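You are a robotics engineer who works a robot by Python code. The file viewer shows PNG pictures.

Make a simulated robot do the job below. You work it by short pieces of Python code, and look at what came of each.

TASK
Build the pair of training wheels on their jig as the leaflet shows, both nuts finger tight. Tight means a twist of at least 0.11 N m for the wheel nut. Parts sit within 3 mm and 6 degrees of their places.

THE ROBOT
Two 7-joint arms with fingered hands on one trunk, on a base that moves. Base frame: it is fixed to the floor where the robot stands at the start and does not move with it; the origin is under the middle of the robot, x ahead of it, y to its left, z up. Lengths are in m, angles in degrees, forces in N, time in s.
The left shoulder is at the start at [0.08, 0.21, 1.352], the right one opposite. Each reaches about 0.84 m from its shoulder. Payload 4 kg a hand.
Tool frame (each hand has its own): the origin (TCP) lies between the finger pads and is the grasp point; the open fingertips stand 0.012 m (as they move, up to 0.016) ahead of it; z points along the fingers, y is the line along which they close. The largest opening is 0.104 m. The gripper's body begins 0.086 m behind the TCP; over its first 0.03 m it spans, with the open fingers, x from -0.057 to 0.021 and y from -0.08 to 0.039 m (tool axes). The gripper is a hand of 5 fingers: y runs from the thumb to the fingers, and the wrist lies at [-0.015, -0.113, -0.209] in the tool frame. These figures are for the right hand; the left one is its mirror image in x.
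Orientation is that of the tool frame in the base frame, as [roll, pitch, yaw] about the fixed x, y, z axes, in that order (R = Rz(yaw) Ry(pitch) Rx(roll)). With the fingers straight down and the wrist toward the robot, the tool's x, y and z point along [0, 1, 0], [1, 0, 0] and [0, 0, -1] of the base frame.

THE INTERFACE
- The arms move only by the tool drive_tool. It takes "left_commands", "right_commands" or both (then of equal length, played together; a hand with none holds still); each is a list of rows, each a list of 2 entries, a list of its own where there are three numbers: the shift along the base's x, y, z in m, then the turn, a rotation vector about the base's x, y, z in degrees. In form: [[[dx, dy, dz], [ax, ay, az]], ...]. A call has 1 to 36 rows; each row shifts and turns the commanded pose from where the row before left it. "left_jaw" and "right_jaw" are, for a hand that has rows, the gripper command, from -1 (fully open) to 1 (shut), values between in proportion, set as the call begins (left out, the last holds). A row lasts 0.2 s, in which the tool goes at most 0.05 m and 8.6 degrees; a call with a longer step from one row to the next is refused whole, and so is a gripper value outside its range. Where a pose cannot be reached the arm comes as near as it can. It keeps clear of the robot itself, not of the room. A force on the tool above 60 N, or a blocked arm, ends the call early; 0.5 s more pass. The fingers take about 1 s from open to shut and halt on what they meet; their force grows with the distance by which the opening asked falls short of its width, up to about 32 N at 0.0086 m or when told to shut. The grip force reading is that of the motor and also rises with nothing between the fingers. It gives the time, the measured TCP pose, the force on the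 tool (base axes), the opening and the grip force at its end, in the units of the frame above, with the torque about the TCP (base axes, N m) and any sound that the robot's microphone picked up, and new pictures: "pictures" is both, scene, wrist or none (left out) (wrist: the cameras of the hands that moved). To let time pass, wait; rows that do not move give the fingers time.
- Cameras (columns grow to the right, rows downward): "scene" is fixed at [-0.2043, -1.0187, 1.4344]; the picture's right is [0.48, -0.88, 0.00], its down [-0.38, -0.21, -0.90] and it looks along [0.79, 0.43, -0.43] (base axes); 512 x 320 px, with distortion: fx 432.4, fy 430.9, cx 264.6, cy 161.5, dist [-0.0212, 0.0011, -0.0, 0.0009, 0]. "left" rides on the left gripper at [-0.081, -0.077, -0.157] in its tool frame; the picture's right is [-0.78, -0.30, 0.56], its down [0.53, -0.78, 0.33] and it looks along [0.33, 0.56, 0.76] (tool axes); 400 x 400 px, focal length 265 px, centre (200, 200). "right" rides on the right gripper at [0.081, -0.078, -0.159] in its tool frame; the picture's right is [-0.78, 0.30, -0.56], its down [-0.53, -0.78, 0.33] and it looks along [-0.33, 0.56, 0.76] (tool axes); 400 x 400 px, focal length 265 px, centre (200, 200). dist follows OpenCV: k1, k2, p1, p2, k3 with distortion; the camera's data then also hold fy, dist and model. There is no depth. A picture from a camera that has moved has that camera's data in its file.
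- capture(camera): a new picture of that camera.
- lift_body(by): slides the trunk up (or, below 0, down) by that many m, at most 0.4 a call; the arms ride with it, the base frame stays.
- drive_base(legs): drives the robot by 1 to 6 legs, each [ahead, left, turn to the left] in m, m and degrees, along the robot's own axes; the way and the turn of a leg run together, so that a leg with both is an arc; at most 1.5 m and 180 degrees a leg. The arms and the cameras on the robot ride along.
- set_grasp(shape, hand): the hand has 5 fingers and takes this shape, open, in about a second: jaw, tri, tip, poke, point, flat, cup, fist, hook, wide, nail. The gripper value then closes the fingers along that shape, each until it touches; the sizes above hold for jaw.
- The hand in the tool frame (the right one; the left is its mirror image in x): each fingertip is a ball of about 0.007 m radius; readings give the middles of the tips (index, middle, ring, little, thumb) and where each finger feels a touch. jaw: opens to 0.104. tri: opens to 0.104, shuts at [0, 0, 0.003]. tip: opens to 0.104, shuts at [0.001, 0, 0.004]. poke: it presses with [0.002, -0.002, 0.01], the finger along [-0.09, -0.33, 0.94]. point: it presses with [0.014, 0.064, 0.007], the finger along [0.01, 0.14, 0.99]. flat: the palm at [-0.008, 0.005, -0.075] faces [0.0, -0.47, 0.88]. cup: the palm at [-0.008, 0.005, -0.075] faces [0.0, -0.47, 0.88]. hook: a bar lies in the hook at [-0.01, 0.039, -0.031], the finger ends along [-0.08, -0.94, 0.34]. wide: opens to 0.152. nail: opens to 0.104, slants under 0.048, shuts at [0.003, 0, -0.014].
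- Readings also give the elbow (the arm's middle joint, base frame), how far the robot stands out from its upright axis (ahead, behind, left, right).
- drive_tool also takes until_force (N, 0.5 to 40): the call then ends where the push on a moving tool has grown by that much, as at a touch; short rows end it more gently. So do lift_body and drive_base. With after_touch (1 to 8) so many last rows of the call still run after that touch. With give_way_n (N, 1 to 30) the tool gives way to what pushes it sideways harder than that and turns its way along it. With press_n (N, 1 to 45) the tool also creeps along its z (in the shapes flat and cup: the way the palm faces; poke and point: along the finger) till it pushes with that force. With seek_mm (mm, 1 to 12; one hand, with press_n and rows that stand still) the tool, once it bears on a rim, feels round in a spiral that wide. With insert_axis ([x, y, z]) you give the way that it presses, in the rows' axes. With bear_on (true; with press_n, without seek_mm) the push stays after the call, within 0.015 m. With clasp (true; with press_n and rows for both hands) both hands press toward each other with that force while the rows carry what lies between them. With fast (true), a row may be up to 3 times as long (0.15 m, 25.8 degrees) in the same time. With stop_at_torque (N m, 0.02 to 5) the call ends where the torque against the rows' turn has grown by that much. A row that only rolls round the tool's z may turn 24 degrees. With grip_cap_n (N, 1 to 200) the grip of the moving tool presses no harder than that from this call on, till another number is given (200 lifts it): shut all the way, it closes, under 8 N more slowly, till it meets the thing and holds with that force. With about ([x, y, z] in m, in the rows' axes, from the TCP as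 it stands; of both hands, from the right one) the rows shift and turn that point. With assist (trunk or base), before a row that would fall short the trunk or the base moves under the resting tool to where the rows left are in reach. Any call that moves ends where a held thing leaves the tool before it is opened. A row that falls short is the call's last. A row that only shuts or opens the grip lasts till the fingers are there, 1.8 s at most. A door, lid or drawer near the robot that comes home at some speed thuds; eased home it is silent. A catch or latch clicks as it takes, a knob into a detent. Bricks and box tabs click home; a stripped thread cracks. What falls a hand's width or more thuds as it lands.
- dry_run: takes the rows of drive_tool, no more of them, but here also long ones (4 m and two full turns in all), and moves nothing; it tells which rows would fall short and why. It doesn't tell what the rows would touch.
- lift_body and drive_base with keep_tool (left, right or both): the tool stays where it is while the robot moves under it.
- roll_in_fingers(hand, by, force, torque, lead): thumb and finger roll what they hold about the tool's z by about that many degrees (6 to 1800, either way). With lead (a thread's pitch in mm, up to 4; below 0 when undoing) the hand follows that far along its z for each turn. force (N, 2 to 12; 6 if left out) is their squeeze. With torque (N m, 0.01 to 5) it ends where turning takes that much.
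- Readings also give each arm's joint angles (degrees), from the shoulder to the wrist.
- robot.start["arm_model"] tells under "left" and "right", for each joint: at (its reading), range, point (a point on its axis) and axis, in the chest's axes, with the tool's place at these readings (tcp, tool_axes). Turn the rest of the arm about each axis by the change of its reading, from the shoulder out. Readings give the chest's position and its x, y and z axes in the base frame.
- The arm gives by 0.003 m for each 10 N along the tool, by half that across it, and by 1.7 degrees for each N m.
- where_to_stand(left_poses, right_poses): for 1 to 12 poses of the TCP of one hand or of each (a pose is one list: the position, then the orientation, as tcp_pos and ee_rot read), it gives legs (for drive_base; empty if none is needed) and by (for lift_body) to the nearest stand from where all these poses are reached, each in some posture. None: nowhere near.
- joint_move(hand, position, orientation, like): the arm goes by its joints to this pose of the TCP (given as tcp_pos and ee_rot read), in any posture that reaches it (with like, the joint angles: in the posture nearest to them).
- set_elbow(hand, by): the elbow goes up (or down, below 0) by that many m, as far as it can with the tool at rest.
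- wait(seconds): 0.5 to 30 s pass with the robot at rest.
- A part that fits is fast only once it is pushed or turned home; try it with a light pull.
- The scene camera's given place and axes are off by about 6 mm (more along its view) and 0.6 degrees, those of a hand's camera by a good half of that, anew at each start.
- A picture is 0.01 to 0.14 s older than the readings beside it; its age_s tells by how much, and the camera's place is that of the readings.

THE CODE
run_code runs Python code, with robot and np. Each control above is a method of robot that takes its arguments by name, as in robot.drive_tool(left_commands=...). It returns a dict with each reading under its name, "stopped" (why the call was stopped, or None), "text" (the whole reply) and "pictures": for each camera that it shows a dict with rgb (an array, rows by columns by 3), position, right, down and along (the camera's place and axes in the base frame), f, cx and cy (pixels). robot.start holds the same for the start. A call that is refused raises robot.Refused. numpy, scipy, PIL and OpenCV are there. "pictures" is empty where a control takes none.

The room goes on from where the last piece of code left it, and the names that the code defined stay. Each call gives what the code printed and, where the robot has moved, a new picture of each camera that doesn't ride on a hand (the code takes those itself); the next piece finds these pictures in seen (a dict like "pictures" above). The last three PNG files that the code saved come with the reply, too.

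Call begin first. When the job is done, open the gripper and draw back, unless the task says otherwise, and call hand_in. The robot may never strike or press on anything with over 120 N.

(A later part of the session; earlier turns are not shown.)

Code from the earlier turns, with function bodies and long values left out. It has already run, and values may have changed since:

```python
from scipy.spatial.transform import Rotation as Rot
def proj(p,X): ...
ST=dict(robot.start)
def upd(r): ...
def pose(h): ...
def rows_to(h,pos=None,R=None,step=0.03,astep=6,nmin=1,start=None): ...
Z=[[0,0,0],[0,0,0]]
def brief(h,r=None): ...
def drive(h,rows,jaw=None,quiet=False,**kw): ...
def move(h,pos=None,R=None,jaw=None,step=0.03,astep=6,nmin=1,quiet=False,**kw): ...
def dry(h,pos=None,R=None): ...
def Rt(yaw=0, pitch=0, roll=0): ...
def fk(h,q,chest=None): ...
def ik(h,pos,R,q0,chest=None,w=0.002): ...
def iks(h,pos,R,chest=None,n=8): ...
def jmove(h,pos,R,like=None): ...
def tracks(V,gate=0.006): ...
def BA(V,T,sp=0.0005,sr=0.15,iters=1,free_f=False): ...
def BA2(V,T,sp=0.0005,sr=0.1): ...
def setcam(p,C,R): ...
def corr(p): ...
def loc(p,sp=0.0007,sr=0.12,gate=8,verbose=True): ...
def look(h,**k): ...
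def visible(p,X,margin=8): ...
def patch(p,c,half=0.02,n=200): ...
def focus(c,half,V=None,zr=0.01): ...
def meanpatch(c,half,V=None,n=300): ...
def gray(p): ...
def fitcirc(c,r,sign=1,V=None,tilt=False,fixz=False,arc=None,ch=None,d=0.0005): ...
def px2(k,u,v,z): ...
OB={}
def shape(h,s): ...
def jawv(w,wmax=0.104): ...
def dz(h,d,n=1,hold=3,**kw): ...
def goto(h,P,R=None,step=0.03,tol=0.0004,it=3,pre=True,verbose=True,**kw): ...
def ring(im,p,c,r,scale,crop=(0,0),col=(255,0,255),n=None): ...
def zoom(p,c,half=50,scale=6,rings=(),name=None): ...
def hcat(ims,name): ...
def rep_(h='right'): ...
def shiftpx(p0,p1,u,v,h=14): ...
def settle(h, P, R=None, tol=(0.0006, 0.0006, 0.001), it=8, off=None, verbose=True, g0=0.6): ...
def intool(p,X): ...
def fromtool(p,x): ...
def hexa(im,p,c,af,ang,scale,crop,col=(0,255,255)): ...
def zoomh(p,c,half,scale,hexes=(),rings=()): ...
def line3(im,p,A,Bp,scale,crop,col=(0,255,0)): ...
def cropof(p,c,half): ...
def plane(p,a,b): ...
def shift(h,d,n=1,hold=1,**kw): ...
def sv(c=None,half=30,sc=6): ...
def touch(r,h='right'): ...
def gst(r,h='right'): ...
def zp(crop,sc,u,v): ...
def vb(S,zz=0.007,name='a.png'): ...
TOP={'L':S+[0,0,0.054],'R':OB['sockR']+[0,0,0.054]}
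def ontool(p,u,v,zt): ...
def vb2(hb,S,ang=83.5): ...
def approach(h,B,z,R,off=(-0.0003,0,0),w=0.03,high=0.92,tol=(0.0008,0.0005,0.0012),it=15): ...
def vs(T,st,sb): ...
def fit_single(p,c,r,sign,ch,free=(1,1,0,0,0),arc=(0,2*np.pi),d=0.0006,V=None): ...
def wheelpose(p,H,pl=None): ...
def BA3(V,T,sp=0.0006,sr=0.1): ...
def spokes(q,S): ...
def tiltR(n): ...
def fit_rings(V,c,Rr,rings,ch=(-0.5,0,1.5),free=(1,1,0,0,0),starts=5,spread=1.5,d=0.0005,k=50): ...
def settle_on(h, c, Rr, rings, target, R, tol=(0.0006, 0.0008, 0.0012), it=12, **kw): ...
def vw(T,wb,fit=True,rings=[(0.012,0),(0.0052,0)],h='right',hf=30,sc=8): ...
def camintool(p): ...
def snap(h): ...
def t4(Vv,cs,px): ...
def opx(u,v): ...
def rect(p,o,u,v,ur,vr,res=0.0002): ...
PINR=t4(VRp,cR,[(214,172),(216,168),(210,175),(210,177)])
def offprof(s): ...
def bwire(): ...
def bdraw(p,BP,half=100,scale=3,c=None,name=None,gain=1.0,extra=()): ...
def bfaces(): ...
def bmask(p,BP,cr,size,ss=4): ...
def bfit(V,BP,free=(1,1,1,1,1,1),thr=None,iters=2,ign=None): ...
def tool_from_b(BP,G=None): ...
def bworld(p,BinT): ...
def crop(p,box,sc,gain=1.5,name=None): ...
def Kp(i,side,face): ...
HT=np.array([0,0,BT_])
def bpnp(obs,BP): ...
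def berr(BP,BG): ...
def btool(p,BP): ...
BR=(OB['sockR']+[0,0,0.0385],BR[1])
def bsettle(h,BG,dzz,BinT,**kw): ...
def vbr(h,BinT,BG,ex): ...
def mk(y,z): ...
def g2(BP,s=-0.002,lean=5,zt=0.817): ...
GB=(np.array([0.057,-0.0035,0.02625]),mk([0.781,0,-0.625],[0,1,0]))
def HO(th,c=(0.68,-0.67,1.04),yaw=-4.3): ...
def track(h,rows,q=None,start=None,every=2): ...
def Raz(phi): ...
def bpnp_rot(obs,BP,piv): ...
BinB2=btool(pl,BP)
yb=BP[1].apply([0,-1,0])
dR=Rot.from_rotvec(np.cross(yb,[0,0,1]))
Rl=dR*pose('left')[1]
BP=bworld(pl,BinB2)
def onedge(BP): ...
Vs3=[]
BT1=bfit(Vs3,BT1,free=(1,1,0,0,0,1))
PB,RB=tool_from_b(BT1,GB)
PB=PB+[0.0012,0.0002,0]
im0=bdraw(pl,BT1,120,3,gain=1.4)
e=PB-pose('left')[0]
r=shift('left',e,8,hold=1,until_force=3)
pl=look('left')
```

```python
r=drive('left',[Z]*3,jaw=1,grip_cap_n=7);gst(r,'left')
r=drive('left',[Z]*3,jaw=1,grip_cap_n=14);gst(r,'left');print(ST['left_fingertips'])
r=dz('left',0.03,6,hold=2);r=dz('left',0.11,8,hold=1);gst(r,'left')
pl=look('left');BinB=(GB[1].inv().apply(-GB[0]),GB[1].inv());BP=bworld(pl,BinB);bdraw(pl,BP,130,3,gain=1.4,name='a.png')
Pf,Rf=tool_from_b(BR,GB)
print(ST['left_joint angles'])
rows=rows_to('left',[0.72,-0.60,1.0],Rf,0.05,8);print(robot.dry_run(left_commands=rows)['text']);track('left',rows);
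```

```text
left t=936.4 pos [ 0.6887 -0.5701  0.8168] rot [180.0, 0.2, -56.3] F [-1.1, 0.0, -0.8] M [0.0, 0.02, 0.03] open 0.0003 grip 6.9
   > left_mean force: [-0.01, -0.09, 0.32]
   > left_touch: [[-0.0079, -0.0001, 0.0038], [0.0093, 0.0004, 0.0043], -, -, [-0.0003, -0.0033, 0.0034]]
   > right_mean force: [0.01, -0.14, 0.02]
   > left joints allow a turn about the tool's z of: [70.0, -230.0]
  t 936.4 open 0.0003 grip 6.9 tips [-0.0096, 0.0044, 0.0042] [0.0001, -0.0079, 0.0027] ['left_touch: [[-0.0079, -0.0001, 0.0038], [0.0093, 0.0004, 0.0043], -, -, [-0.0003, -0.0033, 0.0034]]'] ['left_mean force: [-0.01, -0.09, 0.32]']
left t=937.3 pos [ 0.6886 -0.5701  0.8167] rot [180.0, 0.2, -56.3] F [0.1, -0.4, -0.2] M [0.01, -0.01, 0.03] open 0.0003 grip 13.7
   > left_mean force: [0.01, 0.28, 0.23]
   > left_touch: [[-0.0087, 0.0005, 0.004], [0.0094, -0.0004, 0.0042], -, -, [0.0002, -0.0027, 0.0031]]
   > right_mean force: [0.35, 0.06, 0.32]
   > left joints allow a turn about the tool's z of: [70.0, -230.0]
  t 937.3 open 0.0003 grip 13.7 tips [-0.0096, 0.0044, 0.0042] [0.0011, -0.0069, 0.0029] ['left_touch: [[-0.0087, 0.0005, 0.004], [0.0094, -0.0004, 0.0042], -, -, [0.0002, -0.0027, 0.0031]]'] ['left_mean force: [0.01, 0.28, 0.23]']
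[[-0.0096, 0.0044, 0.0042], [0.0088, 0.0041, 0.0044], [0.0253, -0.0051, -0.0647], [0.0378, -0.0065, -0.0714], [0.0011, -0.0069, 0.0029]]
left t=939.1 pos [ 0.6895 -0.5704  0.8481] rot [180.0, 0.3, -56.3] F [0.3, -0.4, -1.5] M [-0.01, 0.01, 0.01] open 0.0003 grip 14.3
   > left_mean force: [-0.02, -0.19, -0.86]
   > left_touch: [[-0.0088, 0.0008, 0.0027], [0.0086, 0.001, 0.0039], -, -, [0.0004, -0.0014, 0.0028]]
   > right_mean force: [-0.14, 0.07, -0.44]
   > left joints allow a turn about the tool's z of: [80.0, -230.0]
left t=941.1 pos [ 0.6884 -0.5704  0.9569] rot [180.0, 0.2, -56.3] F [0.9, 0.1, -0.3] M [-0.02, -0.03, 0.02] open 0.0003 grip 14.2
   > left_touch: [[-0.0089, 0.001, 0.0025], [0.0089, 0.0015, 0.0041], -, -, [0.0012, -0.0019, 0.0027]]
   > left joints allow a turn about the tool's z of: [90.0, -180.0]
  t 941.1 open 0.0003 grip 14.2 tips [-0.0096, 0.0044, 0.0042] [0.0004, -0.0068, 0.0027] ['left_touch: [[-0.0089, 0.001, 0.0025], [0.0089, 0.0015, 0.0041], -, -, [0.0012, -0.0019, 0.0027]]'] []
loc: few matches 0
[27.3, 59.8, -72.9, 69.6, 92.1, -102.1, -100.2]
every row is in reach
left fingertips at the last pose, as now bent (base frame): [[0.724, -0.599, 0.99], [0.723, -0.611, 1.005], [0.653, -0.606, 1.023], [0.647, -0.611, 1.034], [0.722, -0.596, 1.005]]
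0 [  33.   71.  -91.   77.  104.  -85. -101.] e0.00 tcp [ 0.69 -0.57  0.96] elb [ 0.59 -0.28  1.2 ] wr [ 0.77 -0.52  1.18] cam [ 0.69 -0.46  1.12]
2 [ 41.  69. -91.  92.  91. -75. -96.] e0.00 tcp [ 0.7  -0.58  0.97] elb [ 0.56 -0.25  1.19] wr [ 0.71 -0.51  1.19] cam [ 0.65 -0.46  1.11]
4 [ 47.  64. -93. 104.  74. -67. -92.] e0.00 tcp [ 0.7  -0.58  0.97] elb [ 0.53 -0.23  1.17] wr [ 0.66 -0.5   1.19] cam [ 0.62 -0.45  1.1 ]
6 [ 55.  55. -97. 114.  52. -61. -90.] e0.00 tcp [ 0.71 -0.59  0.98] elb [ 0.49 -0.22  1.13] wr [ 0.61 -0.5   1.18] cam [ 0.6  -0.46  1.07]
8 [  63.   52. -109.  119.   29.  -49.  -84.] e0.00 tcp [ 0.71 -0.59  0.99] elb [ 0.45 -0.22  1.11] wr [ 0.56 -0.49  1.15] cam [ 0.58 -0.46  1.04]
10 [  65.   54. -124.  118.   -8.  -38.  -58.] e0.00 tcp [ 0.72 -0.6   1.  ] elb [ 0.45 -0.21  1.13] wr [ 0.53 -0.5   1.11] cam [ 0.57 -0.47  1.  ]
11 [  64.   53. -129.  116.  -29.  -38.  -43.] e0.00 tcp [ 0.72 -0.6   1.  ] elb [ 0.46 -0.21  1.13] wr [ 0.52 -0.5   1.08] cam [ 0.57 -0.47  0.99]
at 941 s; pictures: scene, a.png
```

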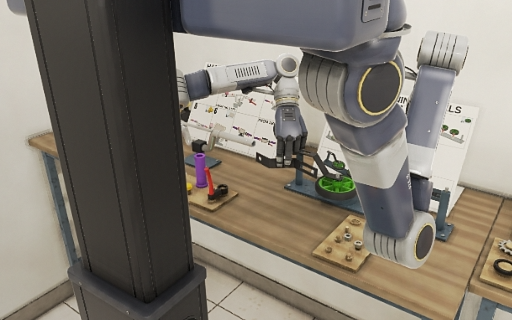

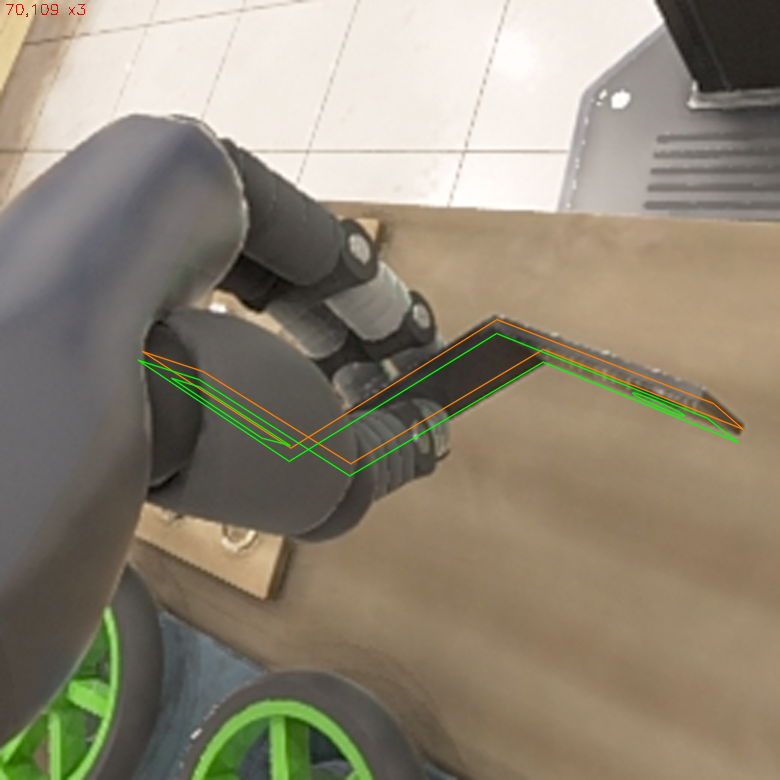

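```python
r=upd(robot.drive_base(legs=[[0,-0.13,0]]));print(r['stopped'],ST['robot x, y, heading']);brief('left')
d=dry('left',[0.73,-0.72,1.0],Rf)
if 'every row' in d['text']:
    r=move('left',[0.73,-0.72,1.0],Rf,step=0.015,astep=4);gst(r,'left');print(ST['left_joint angles'],ST['left_elbow'])
pl=look('left');p=look('right');BP=bworld(pl,BinB);hcat([bdraw(pl,BP,200,2,gain=1.2),bdraw(p,BP,200,2,gain=1.2)],'a.png');brief('right')
```

```text
None [0.2401, -0.7621, -4.5]
left t=942.9 pos [ 0.6776 -0.7012  0.9582] rot [180.0, 0.3, -56.3] F [0.4, 0.0, -1.2] M [0.02, 0.02, 0.0] open 0.0003 grip 14.0
every row is in reach
left fingertips at the last pose, as now bent (base frame): [[0.736, -0.719, 0.989], [0.735, -0.73, 1.003], [0.665, -0.725, 1.021], [0.659, -0.73, 1.032], [0.734, -0.715, 1.004]]
left t=947.9 pos [ 0.7319 -0.7192  0.9985] rot [-89.9, -51.3, -96.7] F [-0.5, 0.8, -1.3] M [0.01, 0.0, -0.02] open 0.0003 grip 13.6
   > left_touch: [[-0.0095, 0.0013, 0.0028], [0.0094, 0.0003, 0.0041], -, -, [0.0005, -0.0021, 0.0026]]
   > left joints allow a turn about the tool's z of: [180.0, -320.0]
  t 947.9 open 0.0003 grip 13.6 tips [-0.0096, 0.0044, 0.0042] [0.0004, -0.0068, 0.0027] ['left_touch: [[-0.0095, 0.0013, 0.0028], [0.0094, 0.0003, 0.0041], -, -, [0.0005, -0.0021, 0.0026]]'] []
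[90.7, 30.4, -126.1, 113.6, 6.5, -27.5, -103.6] [0.3298, -0.396, 1.0414]
loc left: 134/176 inl, shift mm [ 1.74 -0.03  0.47] rot [0.01 0.01 0.14]
loc right: 109/136 inl, shift mm [ 1.04  0.26 -0.72] rot [ 0.05 -0.05 -0.06]
right t=947.9 pos [ 0.6502 -1.0074  1.0796] rot [-179.7, -0.4, 103.6] F [0.9, -0.6, 0.7] M [-0.01, 0.01, 0.01] open 0.0214 grip 0.0
at 948 s; pictures: scene, a.png
```

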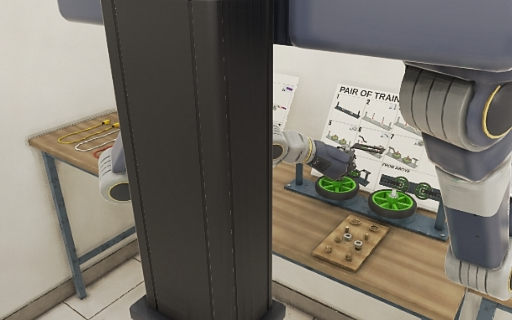

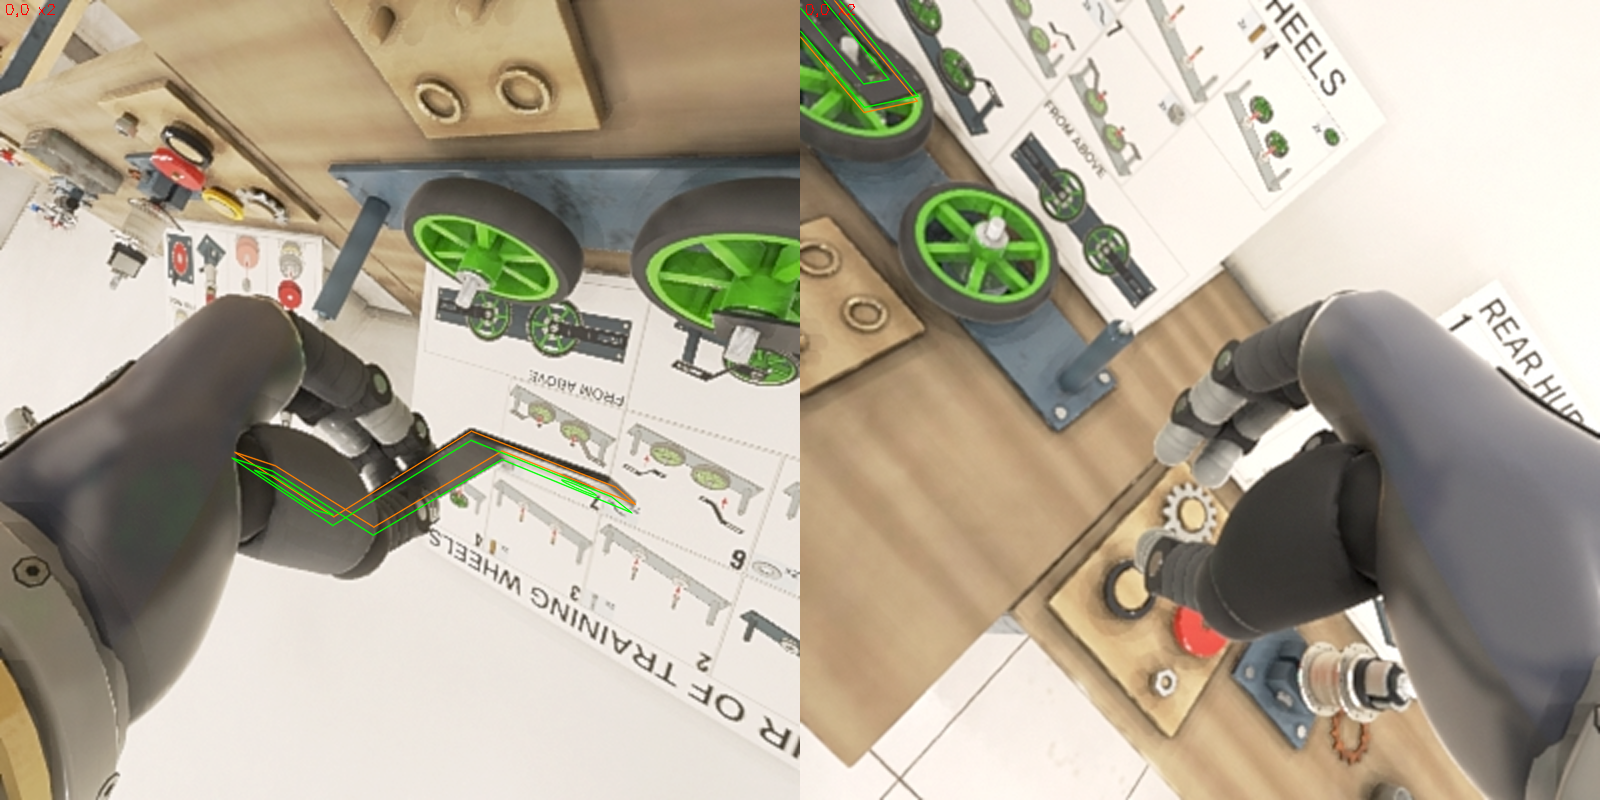

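```python
d=dry('left',Pf+[0,0,0.06],Rf)
if 'every row' in d['text']:
    r=move('left',Pf+[-0.03,0,0.08],Rf,step=0.015);r=move('left',Pf+[0,0,0.05],Rf,step=0.012);print(ST['left_joint angles'],ST['left_elbow'])
d=dry('right',[0.811,-0.975,1.06],Rt(75,-5))
if 'every row' in d['text']:
    move('right',[0.811,-0.975,1.06],Rt(75,-5));print(ST['right_joint angles'],ST['right_elbow'])
pl=look('left');p=look('right');BP=bworld(pl,BinB);hcat([bdraw(pl,BP,200,2,gain=1.2),bdraw(p,BP,200,2,gain=1.2)],'a.png')
```

```text
every row is in reach
left fingertips at the last pose, as now bent (base frame): [[0.82, -0.883, 0.941], [0.819, -0.895, 0.955], [0.749, -0.89, 0.973], [0.743, -0.895, 0.984], [0.819, -0.879, 0.956]]
left t=950.8 pos [ 0.7865 -0.8848  0.9712] rot [-90.1, -51.3, -96.6] F [0.5, 0.1, -1.7] M [-0.02, 0.0, 0.02] open 0.0003 grip 13.7
   > left_touch: [[-0.0083, 0.0011, 0.003], [0.0093, 0.0001, 0.003], -, -, [-0.0001, -0.0021, 0.0026]]
   > left joints allow a turn about the tool's z of: [120.0, -20.0]
left t=952.0 pos [ 0.816  -0.8849  0.9405] rot [-90.1, -51.3, -96.6] F [0.9, 0.3, -1.2] M [-0.02, 0.01, 0.0] open 0.0003 grip 13.9
   > left_touch: [[-0.008, 0.0006, 0.003], [0.0085, -0.0001, 0.003], -, -, [-0.0003, -0.0024, 0.0031]]
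   > left joints allow a turn about the tool's z of: [90.0, -10.0]
[102.9, -24.4, -117.3, 75.7, 14.1, -24.5, -161.5] [0.3315, -0.6757, 1.0176]
every row is in reach
right fingertips at the last pose, as now bent (base frame): [[0.81, -0.956, 1.055], [0.827, -0.962, 1.055], [0.834, -0.987, 1.116], [0.844, -0.991, 1.123], [0.805, -0.993, 1.059]]
right t=954.4 pos [ 0.8113 -0.9761  1.0617] rot [-175.1, -0.2, 158.5] F [-0.2, 0.3, -0.1] M [0.01, -0.02, 0.01] open 0.0214 grip 0.1
   > left_touch: [[-0.0079, -0.0009, 0.0033], [0.0096, -0.0003, 0.0031], -, -, [0.0006, -0.0022, 0.0028]]
   > right joints allow a turn about the tool's z of: [190.0, -60.0]
[16.7, 58.8, -20.6, 62.3, 50.5, -103.2, -58.0] [0.5295, -1.0734, 1.1233]
loc left: 48/64 inl, shift mm [ 0.67 -0.24  0.62] rot [-0.1  -0.06  0.03]
loc right: 67/88 inl, shift mm [ 0.45 -0.2  -0.43] rot [ 0.04  0.   -0.07]
at 954 s; pictures: scene, a.png
```

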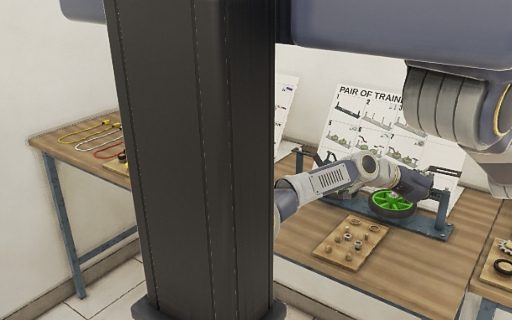

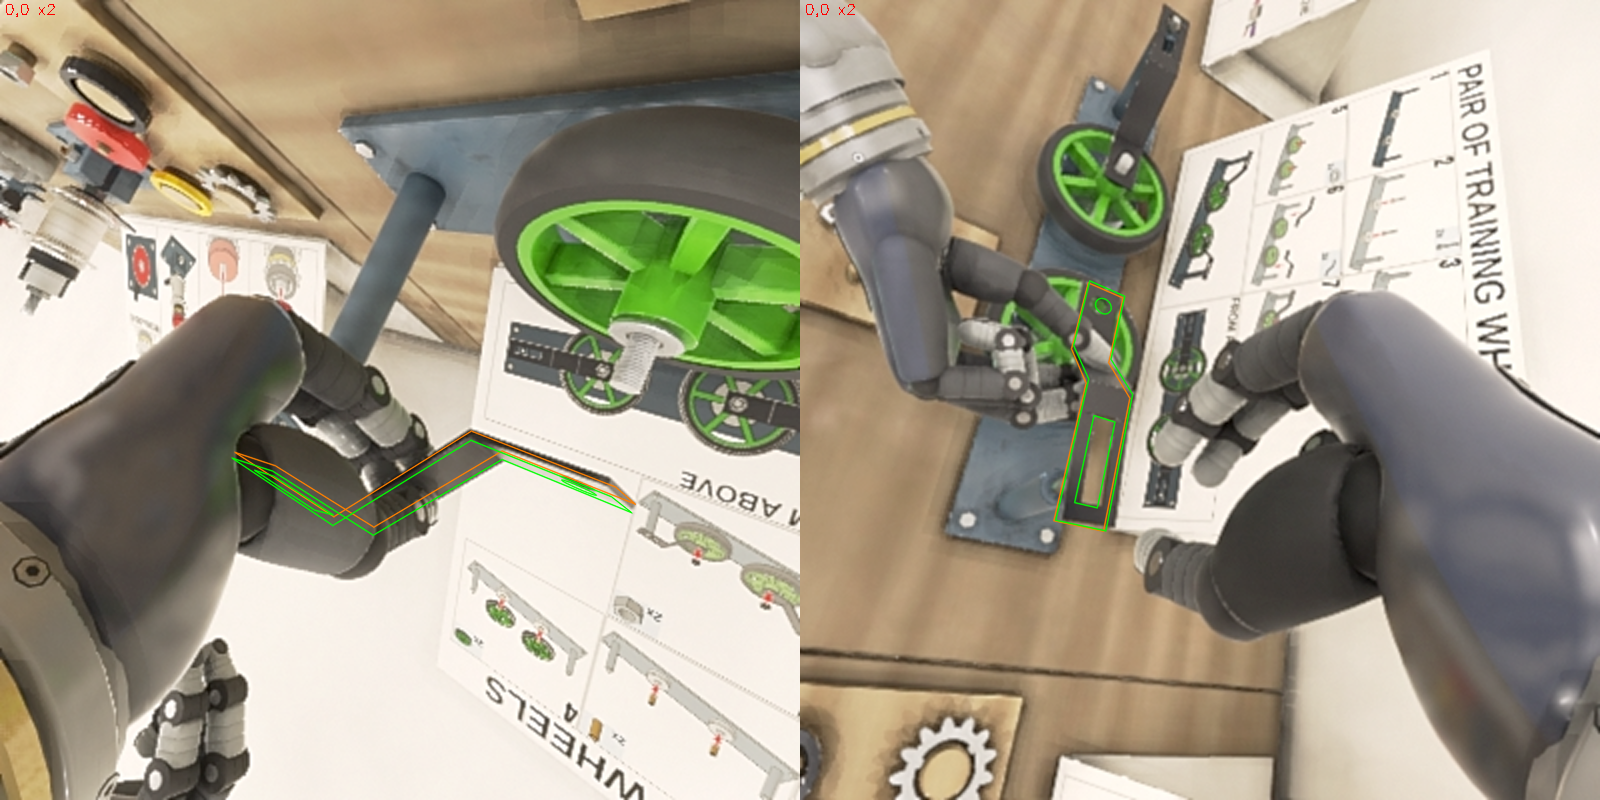

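```python
dry('left',Pf+[0,0,-0.003],Rf);iks('left',Pf,Rf,n=10)
hcat([crop(p,(120,130,180,200),12,gain=1.8),crop(p,(115,200,175,270),12,gain=1.8)],'a.png')
crop(pl,(215,150,335,270),8,gain=1.5,name='b.png');
```

```text
every row is in reach
left fingertips at the last pose, as now bent (base frame): [[0.821, -0.884, 0.88], [0.819, -0.895, 0.893], [0.75, -0.89, 0.911], [0.744, -0.895, 0.922], [0.82, -0.88, 0.894]]
[ 107.  -23. -121.   66.   26.  -16. -172.] elbow [ 0.3426 -0.6656  1.0149]
[  3.  22. -56.  66. -32. -18. -68.] elbow [ 0.4373 -0.5448  1.0129]
[ -80.   33.   83.   66. -143.   22.  -22.] elbow [ 0.3311 -0.7227  1.0439]
[  7.  24. -64.  66. 145.  19. 119.] elbow [ 0.4507 -0.5361  1.0186]
[-76.  54. 113.  66.  36. -35. 123.] elbow [ 0.3586 -0.8052  1.1251]
at 954 s; pictures: scene, a.png, b.png
```

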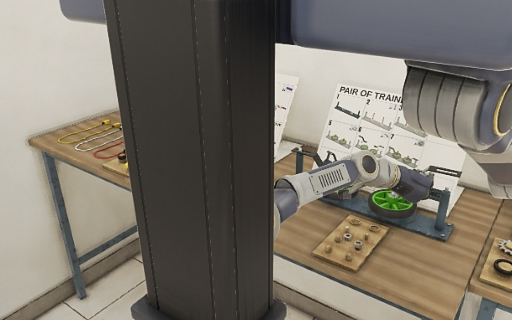

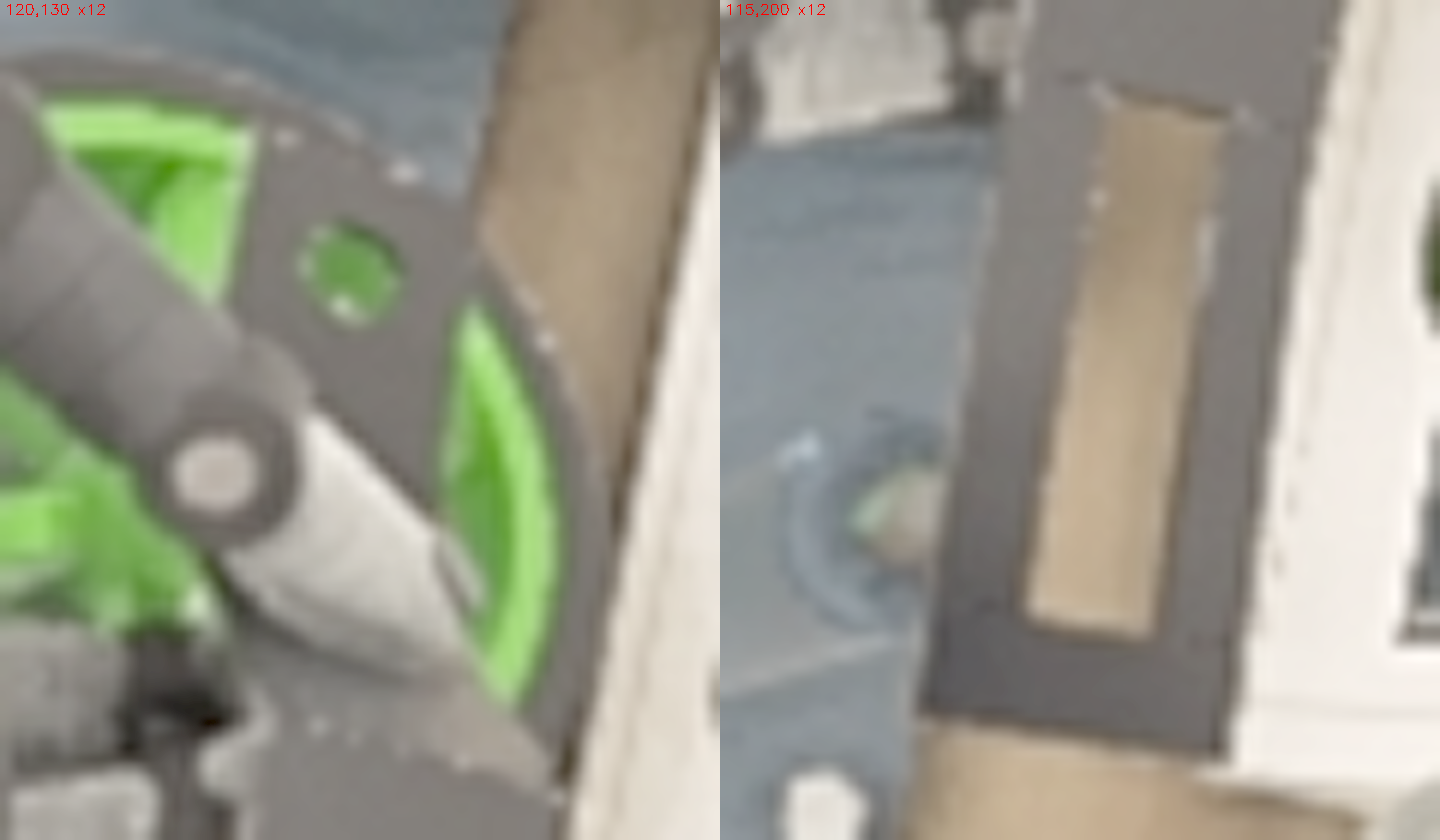

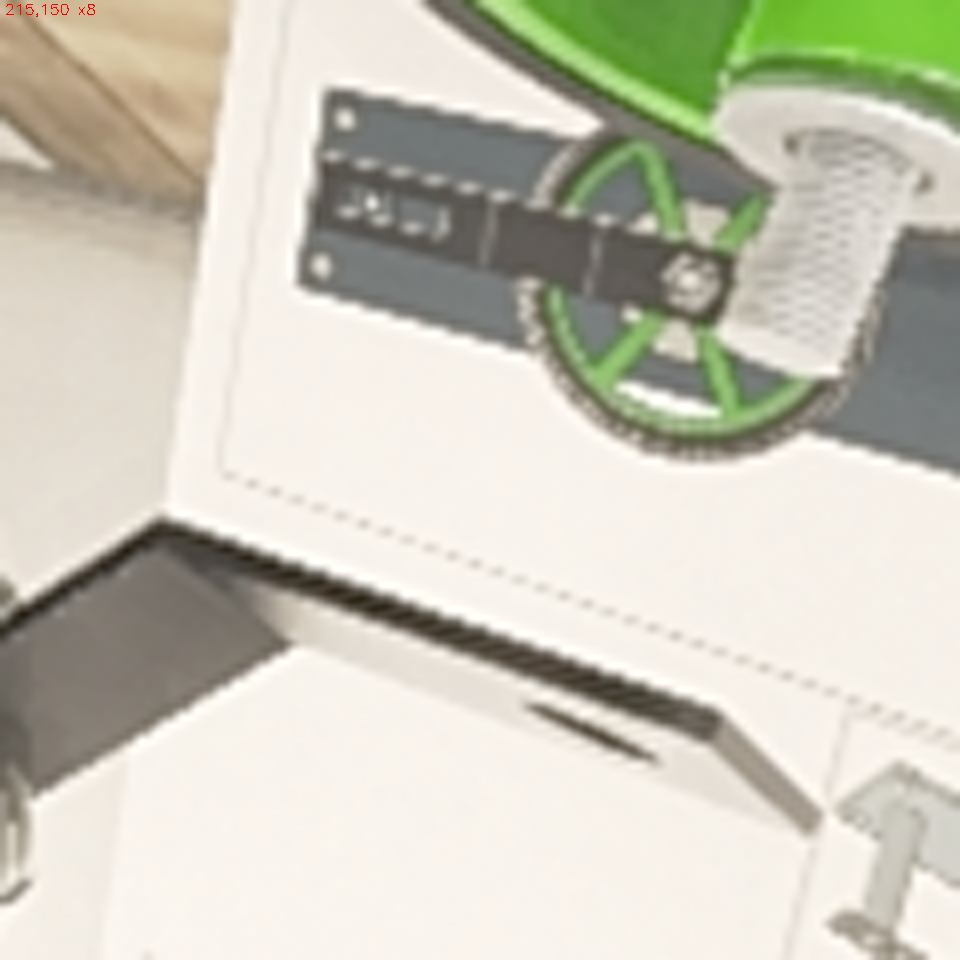

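```python
r=upd(robot.set_elbow(hand='left',by=-0.04));print(ST['left_joint angles'],ST['left_elbow'],r['stopped']);brief('left',r)
```

```text
[105.2, -22.3, -122.8, 75.8, 10.3, -23.7, -154.0] [0.3368, -0.6643, 1.0153] None
left t=955.0 pos [ 0.8164 -0.8849  0.9403] rot [-90.2, -51.3, -95.9] F [0.1, 0.2, -0.2] M [-0.02, 0.04, 0.01] open 0.0003 grip 13.9
   > left_touch: [[-0.008, -0.0002, 0.0025], [0.009, -0.0003, 0.0029], -, -, [0.0014, -0.0017, 0.0031]]
   > left hand out of reach, approached as far as the arm can: row 1
at 955 s; pictures: scene
```

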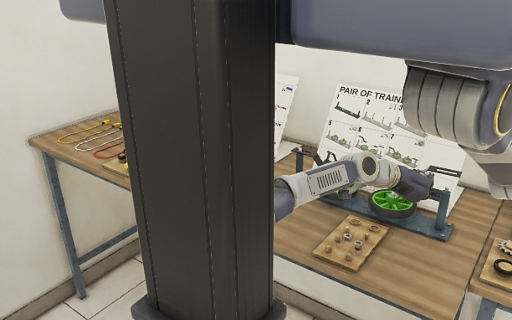

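```python
q0=np.array(ST['left_joint angles'])
for Pm in ([0.76,-0.84,1.02],[0.74,-0.78,1.02]):
    Pm=np.array(Pm);qa=track('left',rows_to('left',Pm,Rf,0.02),every=100)
    for like in ([3,22,-56,66,-32,-18,-68],[40,30,-90,90,-10,-25,-80]):
        qb,e=ik('left',Pm,Rf,np.array(like,float),w=0.0001);print('target',np.round(qb),e)
        print([ (np.round((fk('left',qa+(qb-qa)*t)[0]-Pm)*1000).tolist(),round(np.degrees((fk('left',qa+(qb-qa)*t)[1]*Rf.inv()).magnitude()))) for t in (0.25,0.5,0.75)])
```

```text
0 [  98.  -24. -112.   80.   11.  -27. -159.] e0.01 tcp [ 0.81 -0.88  0.95] elb [ 0.32 -0.68  1.02] wr [ 0.61 -0.78  1.04] cam [ 0.66 -0.75  0.94]
5 [  80.  -16. -103.  102.    4.  -39. -143.] e0.00 tcp [ 0.76 -0.84  1.02] elb [ 0.3  -0.63  1.01] wr [ 0.56 -0.74  1.1 ] cam [ 0.61 -0.71  1.01]
target [ 32.  16. -78. 102.  -8. -41. -97.] 2.367351201866575e-05
[([-19.0, 8.0, -35.0], 4), ([-22.0, 17.0, -47.0], 6), ([-13.0, 16.0, -34.0], 4)]
target [ 35.  23. -86. 102. -10. -42. -86.] 7.200132485582649e-05
[([-20.0, 9.0, -38.0], 5), ([-23.0, 18.0, -50.0], 6), ([-14.0, 18.0, -37.0], 5)]
0 [  98.  -23. -112.   80.   13.  -27. -160.] e0.01 tcp [ 0.81 -0.87  0.95] elb [ 0.32 -0.67  1.02] wr [ 0.61 -0.77  1.03] cam [ 0.66 -0.74  0.94]
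7 [  57.   37. -111.  111.  -12.  -40.  -72.] e0.00 tcp [ 0.74 -0.78  1.02] elb [ 0.43 -0.4   1.06] wr [ 0.54 -0.68  1.1 ] cam [ 0.59 -0.65  1.01]
target [  23.   -7.  -45.  111.   13.  -40. -141.] 3.0041782675823657e-05
[([13.0, -31.0, 49.0], 5), ([20.0, -37.0, 66.0], 7), ([17.0, -25.0, 49.0], 5)]
target [  62.   30. -110.  111.   -8.  -38.  -83.] 9.510696988680372e-05
[([-0.0, 0.0, -1.0], 0), ([-0.0, 0.0, -1.0], 0), ([-0.0, 0.0, -1.0], 0)]
at 955 s; pictures: none, as the robot has not moved
```

```python
move('right',[0.76,-1.08,1.12],Rt(75,-5))
Pm=np.array([0.77,-0.85,1.03])
r=move('left',Pm,Rf,step=0.015);print(ST['left_joint angles'])
qb,e=ik('left',Pm,Rf,np.array([10,25,-60,95,-20,-35,-75.]),w=0.00001);print(qb,e)
r=jmove('left',Pm,Rf,like=qb);gst(r,'left')
pl=look('left');BP=bworld(pl,BinB);bdraw(pl,BP,130,3,gain=1.2,name='a.png');
```

```text
right t=956.6 pos [ 0.7623 -1.0813  1.1191] rot [-175.2, 0.0, 158.4] F [0.0, -0.5, 0.5] M [-0.02, 0.0, -0.01] open 0.0214 grip 0.0
   > left_touch: [[-0.0089, 0.0, 0.0033], [0.009, -0.0002, 0.0037], -, -, [0.001, -0.0022, 0.0031]]
   > right joints allow a turn about the tool's z of: [110.0, -50.0]
left t=958.6 pos [ 0.7701 -0.8515  1.0319] rot [-90.2, -51.3, -95.9] F [0.4, -0.2, -0.6] M [0.04, -0.02, -0.03] open 0.0003 grip 14.0
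   > left_touch: [[-0.0081, 0.0, 0.0028], [0.0089, -0.0006, 0.0033], -, -, [0.0015, -0.0018, 0.0026]]
   > left joints allow a turn about the tool's z of: [170.0, -30.0]
[88.1, -18.5, -111.0, 101.3, 1.6, -41.7, -142.8]
[ 20.9632  17.2134 -66.0288 100.8482  -6.4356 -42.5713 -98.9705] 1.3064154065553248e-06
Traceback (most recent call last):
  File "code183", line 5, in <module>
    r=jmove('left',Pm,Rf,like=qb);gst(r,'left')
  File "code14", line 5, in jmove
    r=upd(robot.joint_move(hand=h,position=[float(x) for x in pos],orientation=eul(R),**kw));brief(h,r);print(ST[h+'_joint angles'],ST[h+'_elbow']);return r
          ~~~~~~~~~~~~~~~~^^^^^^^^^^^^^^^^^^^^^^^^^^^^^^^^^^^^^^^^^^^^^^^^^^^^^^^^^^^^^^^^^
Refused: it found no way there; nothing moved
at 959 s; pictures: scene
```

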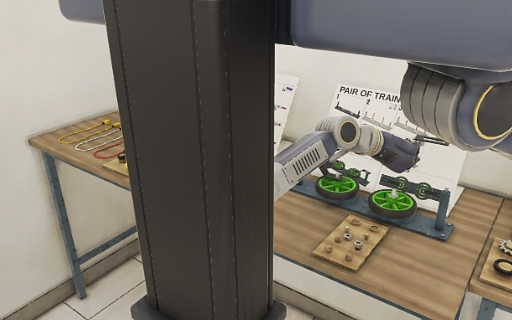

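```python
Pm2=np.array([0.78,-0.86,1.09]);qa=np.array(ST['left_joint angles'])
qb,e=ik('left',Pm2,Rf,np.array([10,25,-60,95,-20,-35,-75.]),w=0.00001);print(qb,e)
print([np.round(fk('left',qa+(qb-qa)*t)[0],3).tolist() for t in (0.25,0.5,0.75)])
try:
    r=jmove('left',Pm2,Rf,like=qb);gst(r,'left')
except robot.Refused as ex_: print('refused',ex_)
pl=look('left');BP=bworld(pl,BinB);bdraw(pl,BP,130,3,gain=1.2,name='a.png');
```

```text
[ 15.3329  30.6632 -64.9901 104.0535  -1.3813 -53.8412 -91.333 ] 1.8802830838260697e-06
[[0.733, -0.828, 0.964], [0.736, -0.805, 0.954], [0.763, -0.812, 0.999]]
refused it found no way there; nothing moved
loc left: 89/116 inl, shift mm [ 0.1  -0.05  0.48] rot [-0.   -0.19  0.01]
at 959 s; pictures: scene, a.png
```

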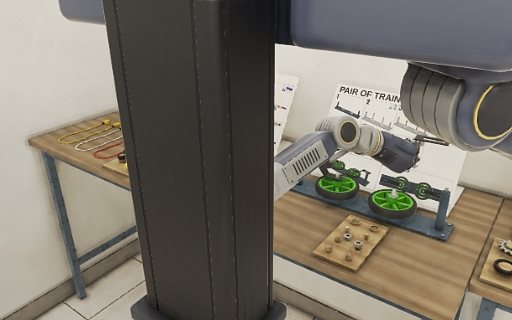

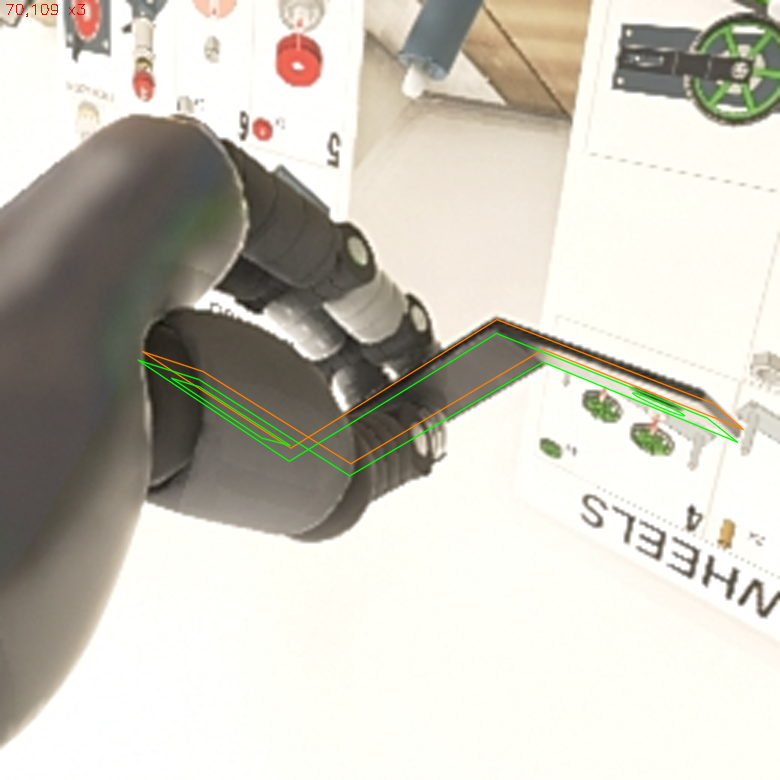

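```python
r=move('left',[0.73,-0.72,1.01],Rf,step=0.015,quiet=True);print(ST['left_joint angles'],ST['left_elbow'])
if ST['left_joint angles'][1]>5:
    r=upd(robot.set_elbow(hand='left',by=0.06));print(ST['left_joint angles'],ST['left_elbow'],r['stopped'])
    r=move('left',[0.78,-0.80,1.0],Rf,step=0.015,quiet=True);print(ST['left_joint angles'],ST['left_elbow'])
brief('left');gst(r,'left')
```

```text
[92.6, 29.9, -126.2, 115.6, 9.5, -28.9, -107.1] [0.3228, -0.3985, 1.0401]
[73.1, 47.4, -124.2, 115.8, -15.3, -30.3, -63.5] [0.4025, -0.3402, 1.0986] None
[44.8, 40.0, -103.8, 101.0, -13.3, -36.4, -65.0] [0.4717, -0.4199, 1.0695]
left t=964.5 pos [ 0.7794 -0.8014  1.0002] rot [-89.3, -51.2, -97.3] F [0.0, -0.6, -1.0] M [-0.04, 0.0, 0.01] open 0.0003 grip 13.8
  t 964.5 open 0.0003 grip 13.8 tips [-0.0077, 0.0046, 0.0036] [0.0012, -0.0071, 0.002] ['left_touch: [[-0.0086, 0.0005, 0.0044], [0.0089, 0.0014, 0.0037], -, -, [0.0007, -0.0022, 0.0024]]'] []
at 965 s; pictures: scene
```

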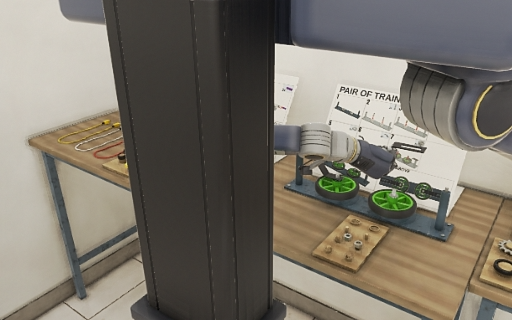

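```python
r=move('left',Pf+[-0.01,0,0.08],Rf,step=0.015,quiet=True);r=move('left',Pf+[0,0,0.035],Rf,step=0.012);print(ST['left_joint angles'],ST['left_elbow'])
d=dry('right',[0.835,-0.975,1.04],Rt(75,-5))
if 'every row' in d['text']: move('right',[0.835,-0.975,1.04],Rt(75,-5))
pl=look('left');p=look('right');BP=bworld(pl,BinB)
print(proj(p,BP[0]),proj(p,BP[0]+BP[1].apply([0.15,0,0.05])))
u0,v0=(proj(p,BP[0])-[30,25]).astype(int);u1,v1=(proj(p,BP[0]+BP[1].apply([0.12,0,0.05]))-[30,38]).astype(int)
hcat([crop(p,(u0,v0,u0+60,v0+76),12,gain=1.8),crop(p,(u1,v1,u1+60,v1+76),12,gain=1.8)],'a.png')
crop(pl,(215,150,335,270),8,gain=1.5,name='b.png');
```

```text
left t=967.9 pos [ 0.8161 -0.8847  0.9259] rot [-90.3, -51.6, -96.3] F [-0.2, -0.6, -0.9] M [0.0, -0.02, 0.01] open 0.0003 grip 13.8
   > left_touch: [[-0.0084, -0.0004, 0.0027], [0.0088, 0.0001, 0.0031], -, -, [0.0002, -0.0033, 0.0033]]
   > left joints allow a turn about the tool's z of: [120.0, -20.0]
[15.3, 34.2, -83.2, 73.5, -27.2, -28.6, -53.2] [0.4958, -0.5078, 1.0458]
every row is in reach
right fingertips at the last pose, as now bent (base frame): [[0.831, -0.955, 1.034], [0.848, -0.961, 1.035], [0.856, -0.985, 1.096], [0.866, -0.99, 1.103], [0.826, -0.992, 1.039]]
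right t=969.6 pos [ 0.8318 -0.9734  1.0409] rot [-174.6, 0.0, 158.6] F [-0.9, -0.1, 0.4] M [-0.01, 0.02, 0.02] open 0.0214 grip 0.0
   > left_touch: [[-0.0089, -0.0006, 0.0021], [0.0089, 0.0002, 0.003], -, -, [0.0004, -0.0033, 0.0029]]
   > right joints allow a turn about the tool's z of: [140.0, -40.0]
loc left: 46/59 inl, shift mm [0.3  0.62 0.87] rot [-0.01 -0.14  0.1 ]
loc right: 88/106 inl, shift mm [ 0.65  1.59 -0.06] rot [0.1  0.03 0.05]
[137.9037 146.757 ] [119.3376 260.6324]
at 970 s; pictures: scene, a.png, b.png
```

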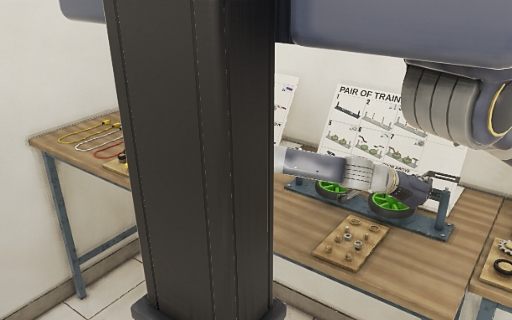

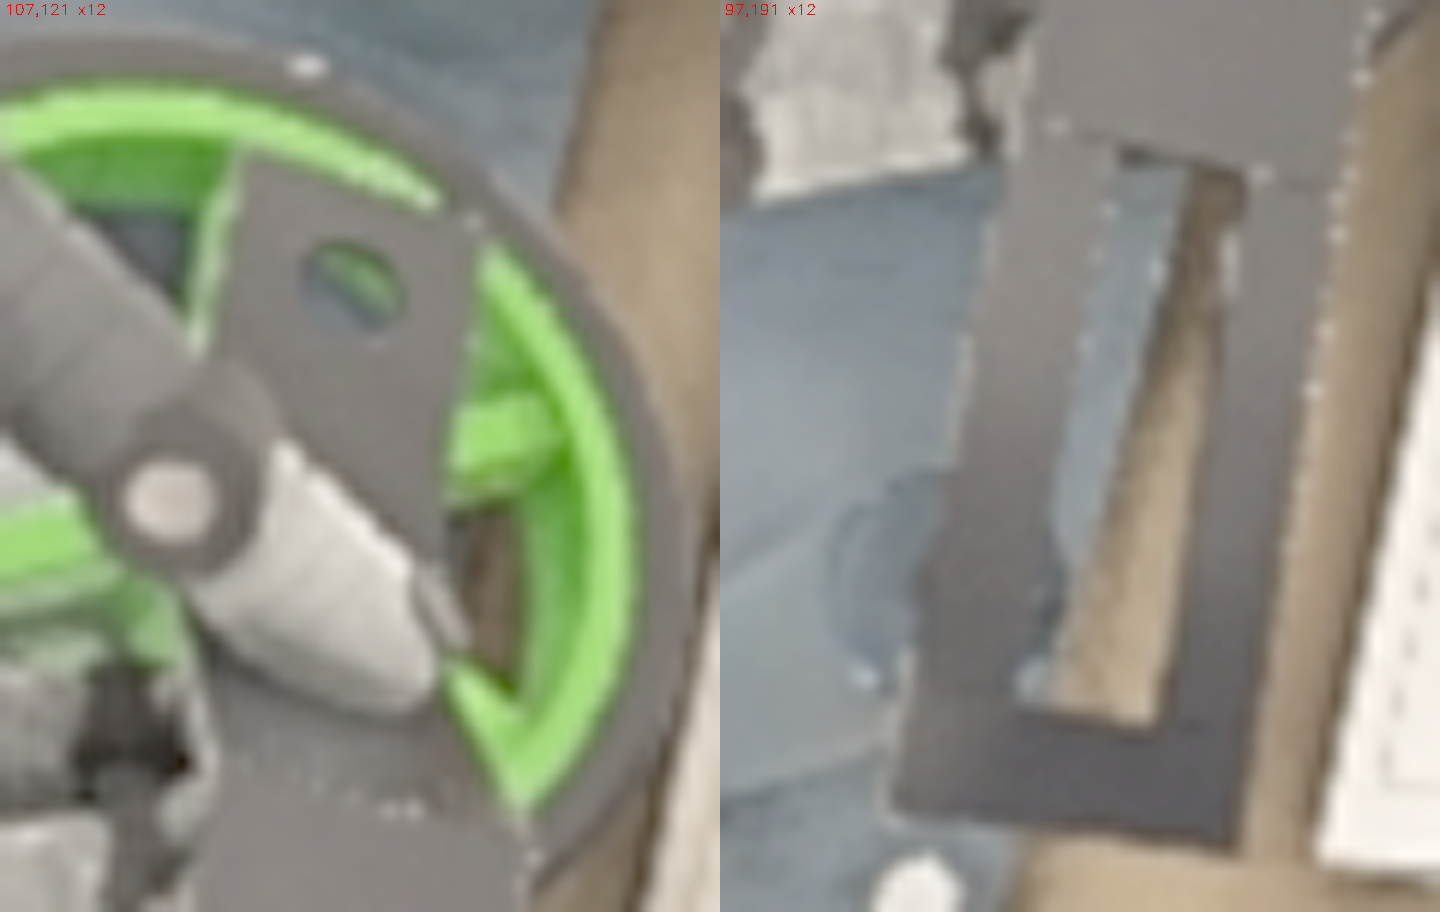

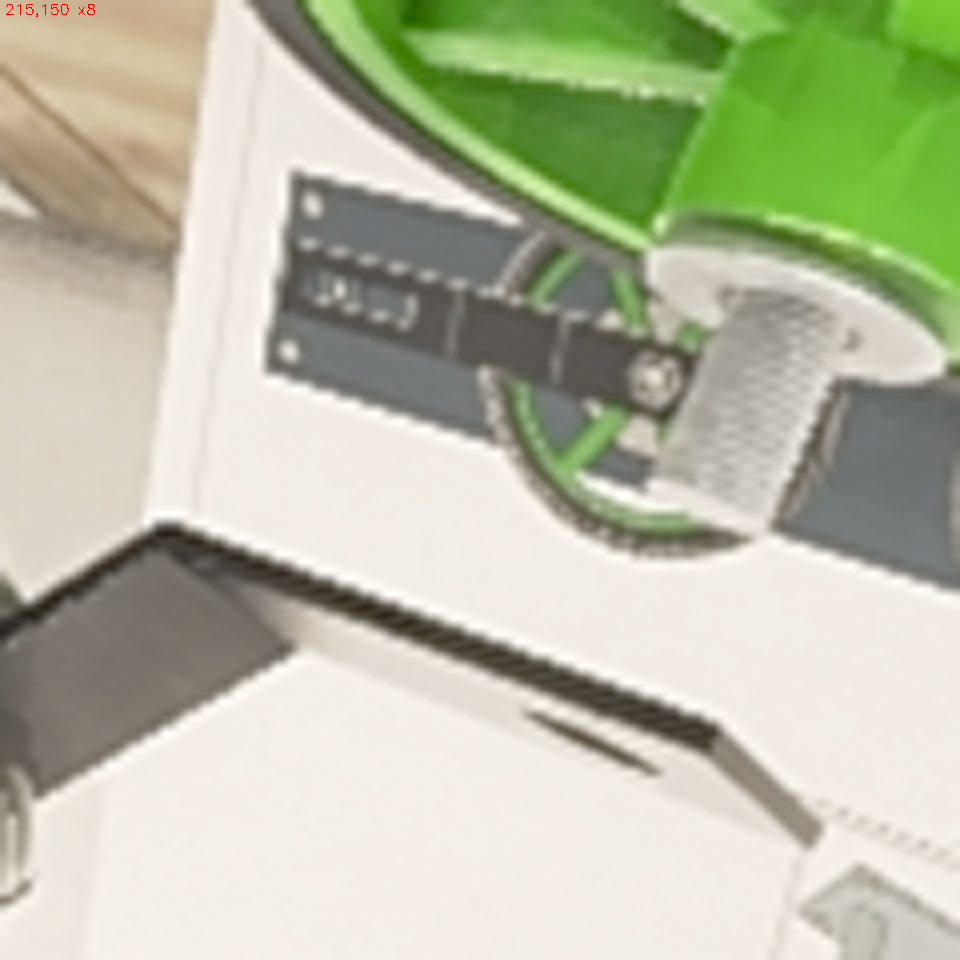

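```python
A=(107,121);Bq=(97,191);Cq=(215,150)
obs=[(p,HT,zp(A,12,352,290)),(p,Kp(0,-1,1),zp(A,12,245,146)),(p,Kp(3,-1,1),zp(Bq,12,170,815)),(p,Kp(3,1,1),zp(Bq,12,515,850)),
(pl,Kp(1,-1,-1),zp(Cq,8,163,521)),(pl,Kp(1,1,1),zp(Cq,8,298,652)),(pl,Kp(0,-1,-1),zp(Cq,8,722,725)),(pl,Kp(0,-1,1),zp(Cq,8,712,751)),(pl,Kp(0,1,-1),zp(Cq,8,826,828)),(pl,Kp(0,1,1),zp(Cq,8,813,848)),(pl,HT,zp(Cq,8,593,742))]
BP=bpnp(obs,BP);berr(BP,BR);BinT=btool(pl,BP)
print(TOP,PINR)
ex=[(TOP['R'],0.005),(OB['sockR']+[0,0,0.037],0.012),(np.r_[PINR[:2],0.925],0.004),(np.r_[PINR[:2],0.9135],0.011)]
hcat([bdraw(pl,BP,50,9,c=BR[0]+[0,0,0.02],extra=ex),bdraw(p,BP,75,6,extra=ex,gain=1.4)],'a.png')
```

```text
pnp [-3.35  1.08 -0.1  -0.91 -3.91  4.51] res [[-0.1, 0.0], [0.5, -0.6], [0.5, -0.4], [-0.2, 0.3], [0.1, -0.7], [-0.4, 0.2], [0.7, -1.0], [-0.2, 0.6], [0.1, -0.8], [-0.2, 1.1], [-0.4, 0.1]]
hole - place mm [-3.5  0.8 35.3] rot(bracket axes a,w,n) [ 4.  -0.6  4.5] slot pt - place [ 2.8  0.8 36.8]
{'L': array([ 0.8448, -0.6658,  0.8805]), 'R': array([ 0.8263, -0.8286,  0.8803])} [ 0.8138 -0.9533  0.924 ]
at 970 s; pictures: a.png
```

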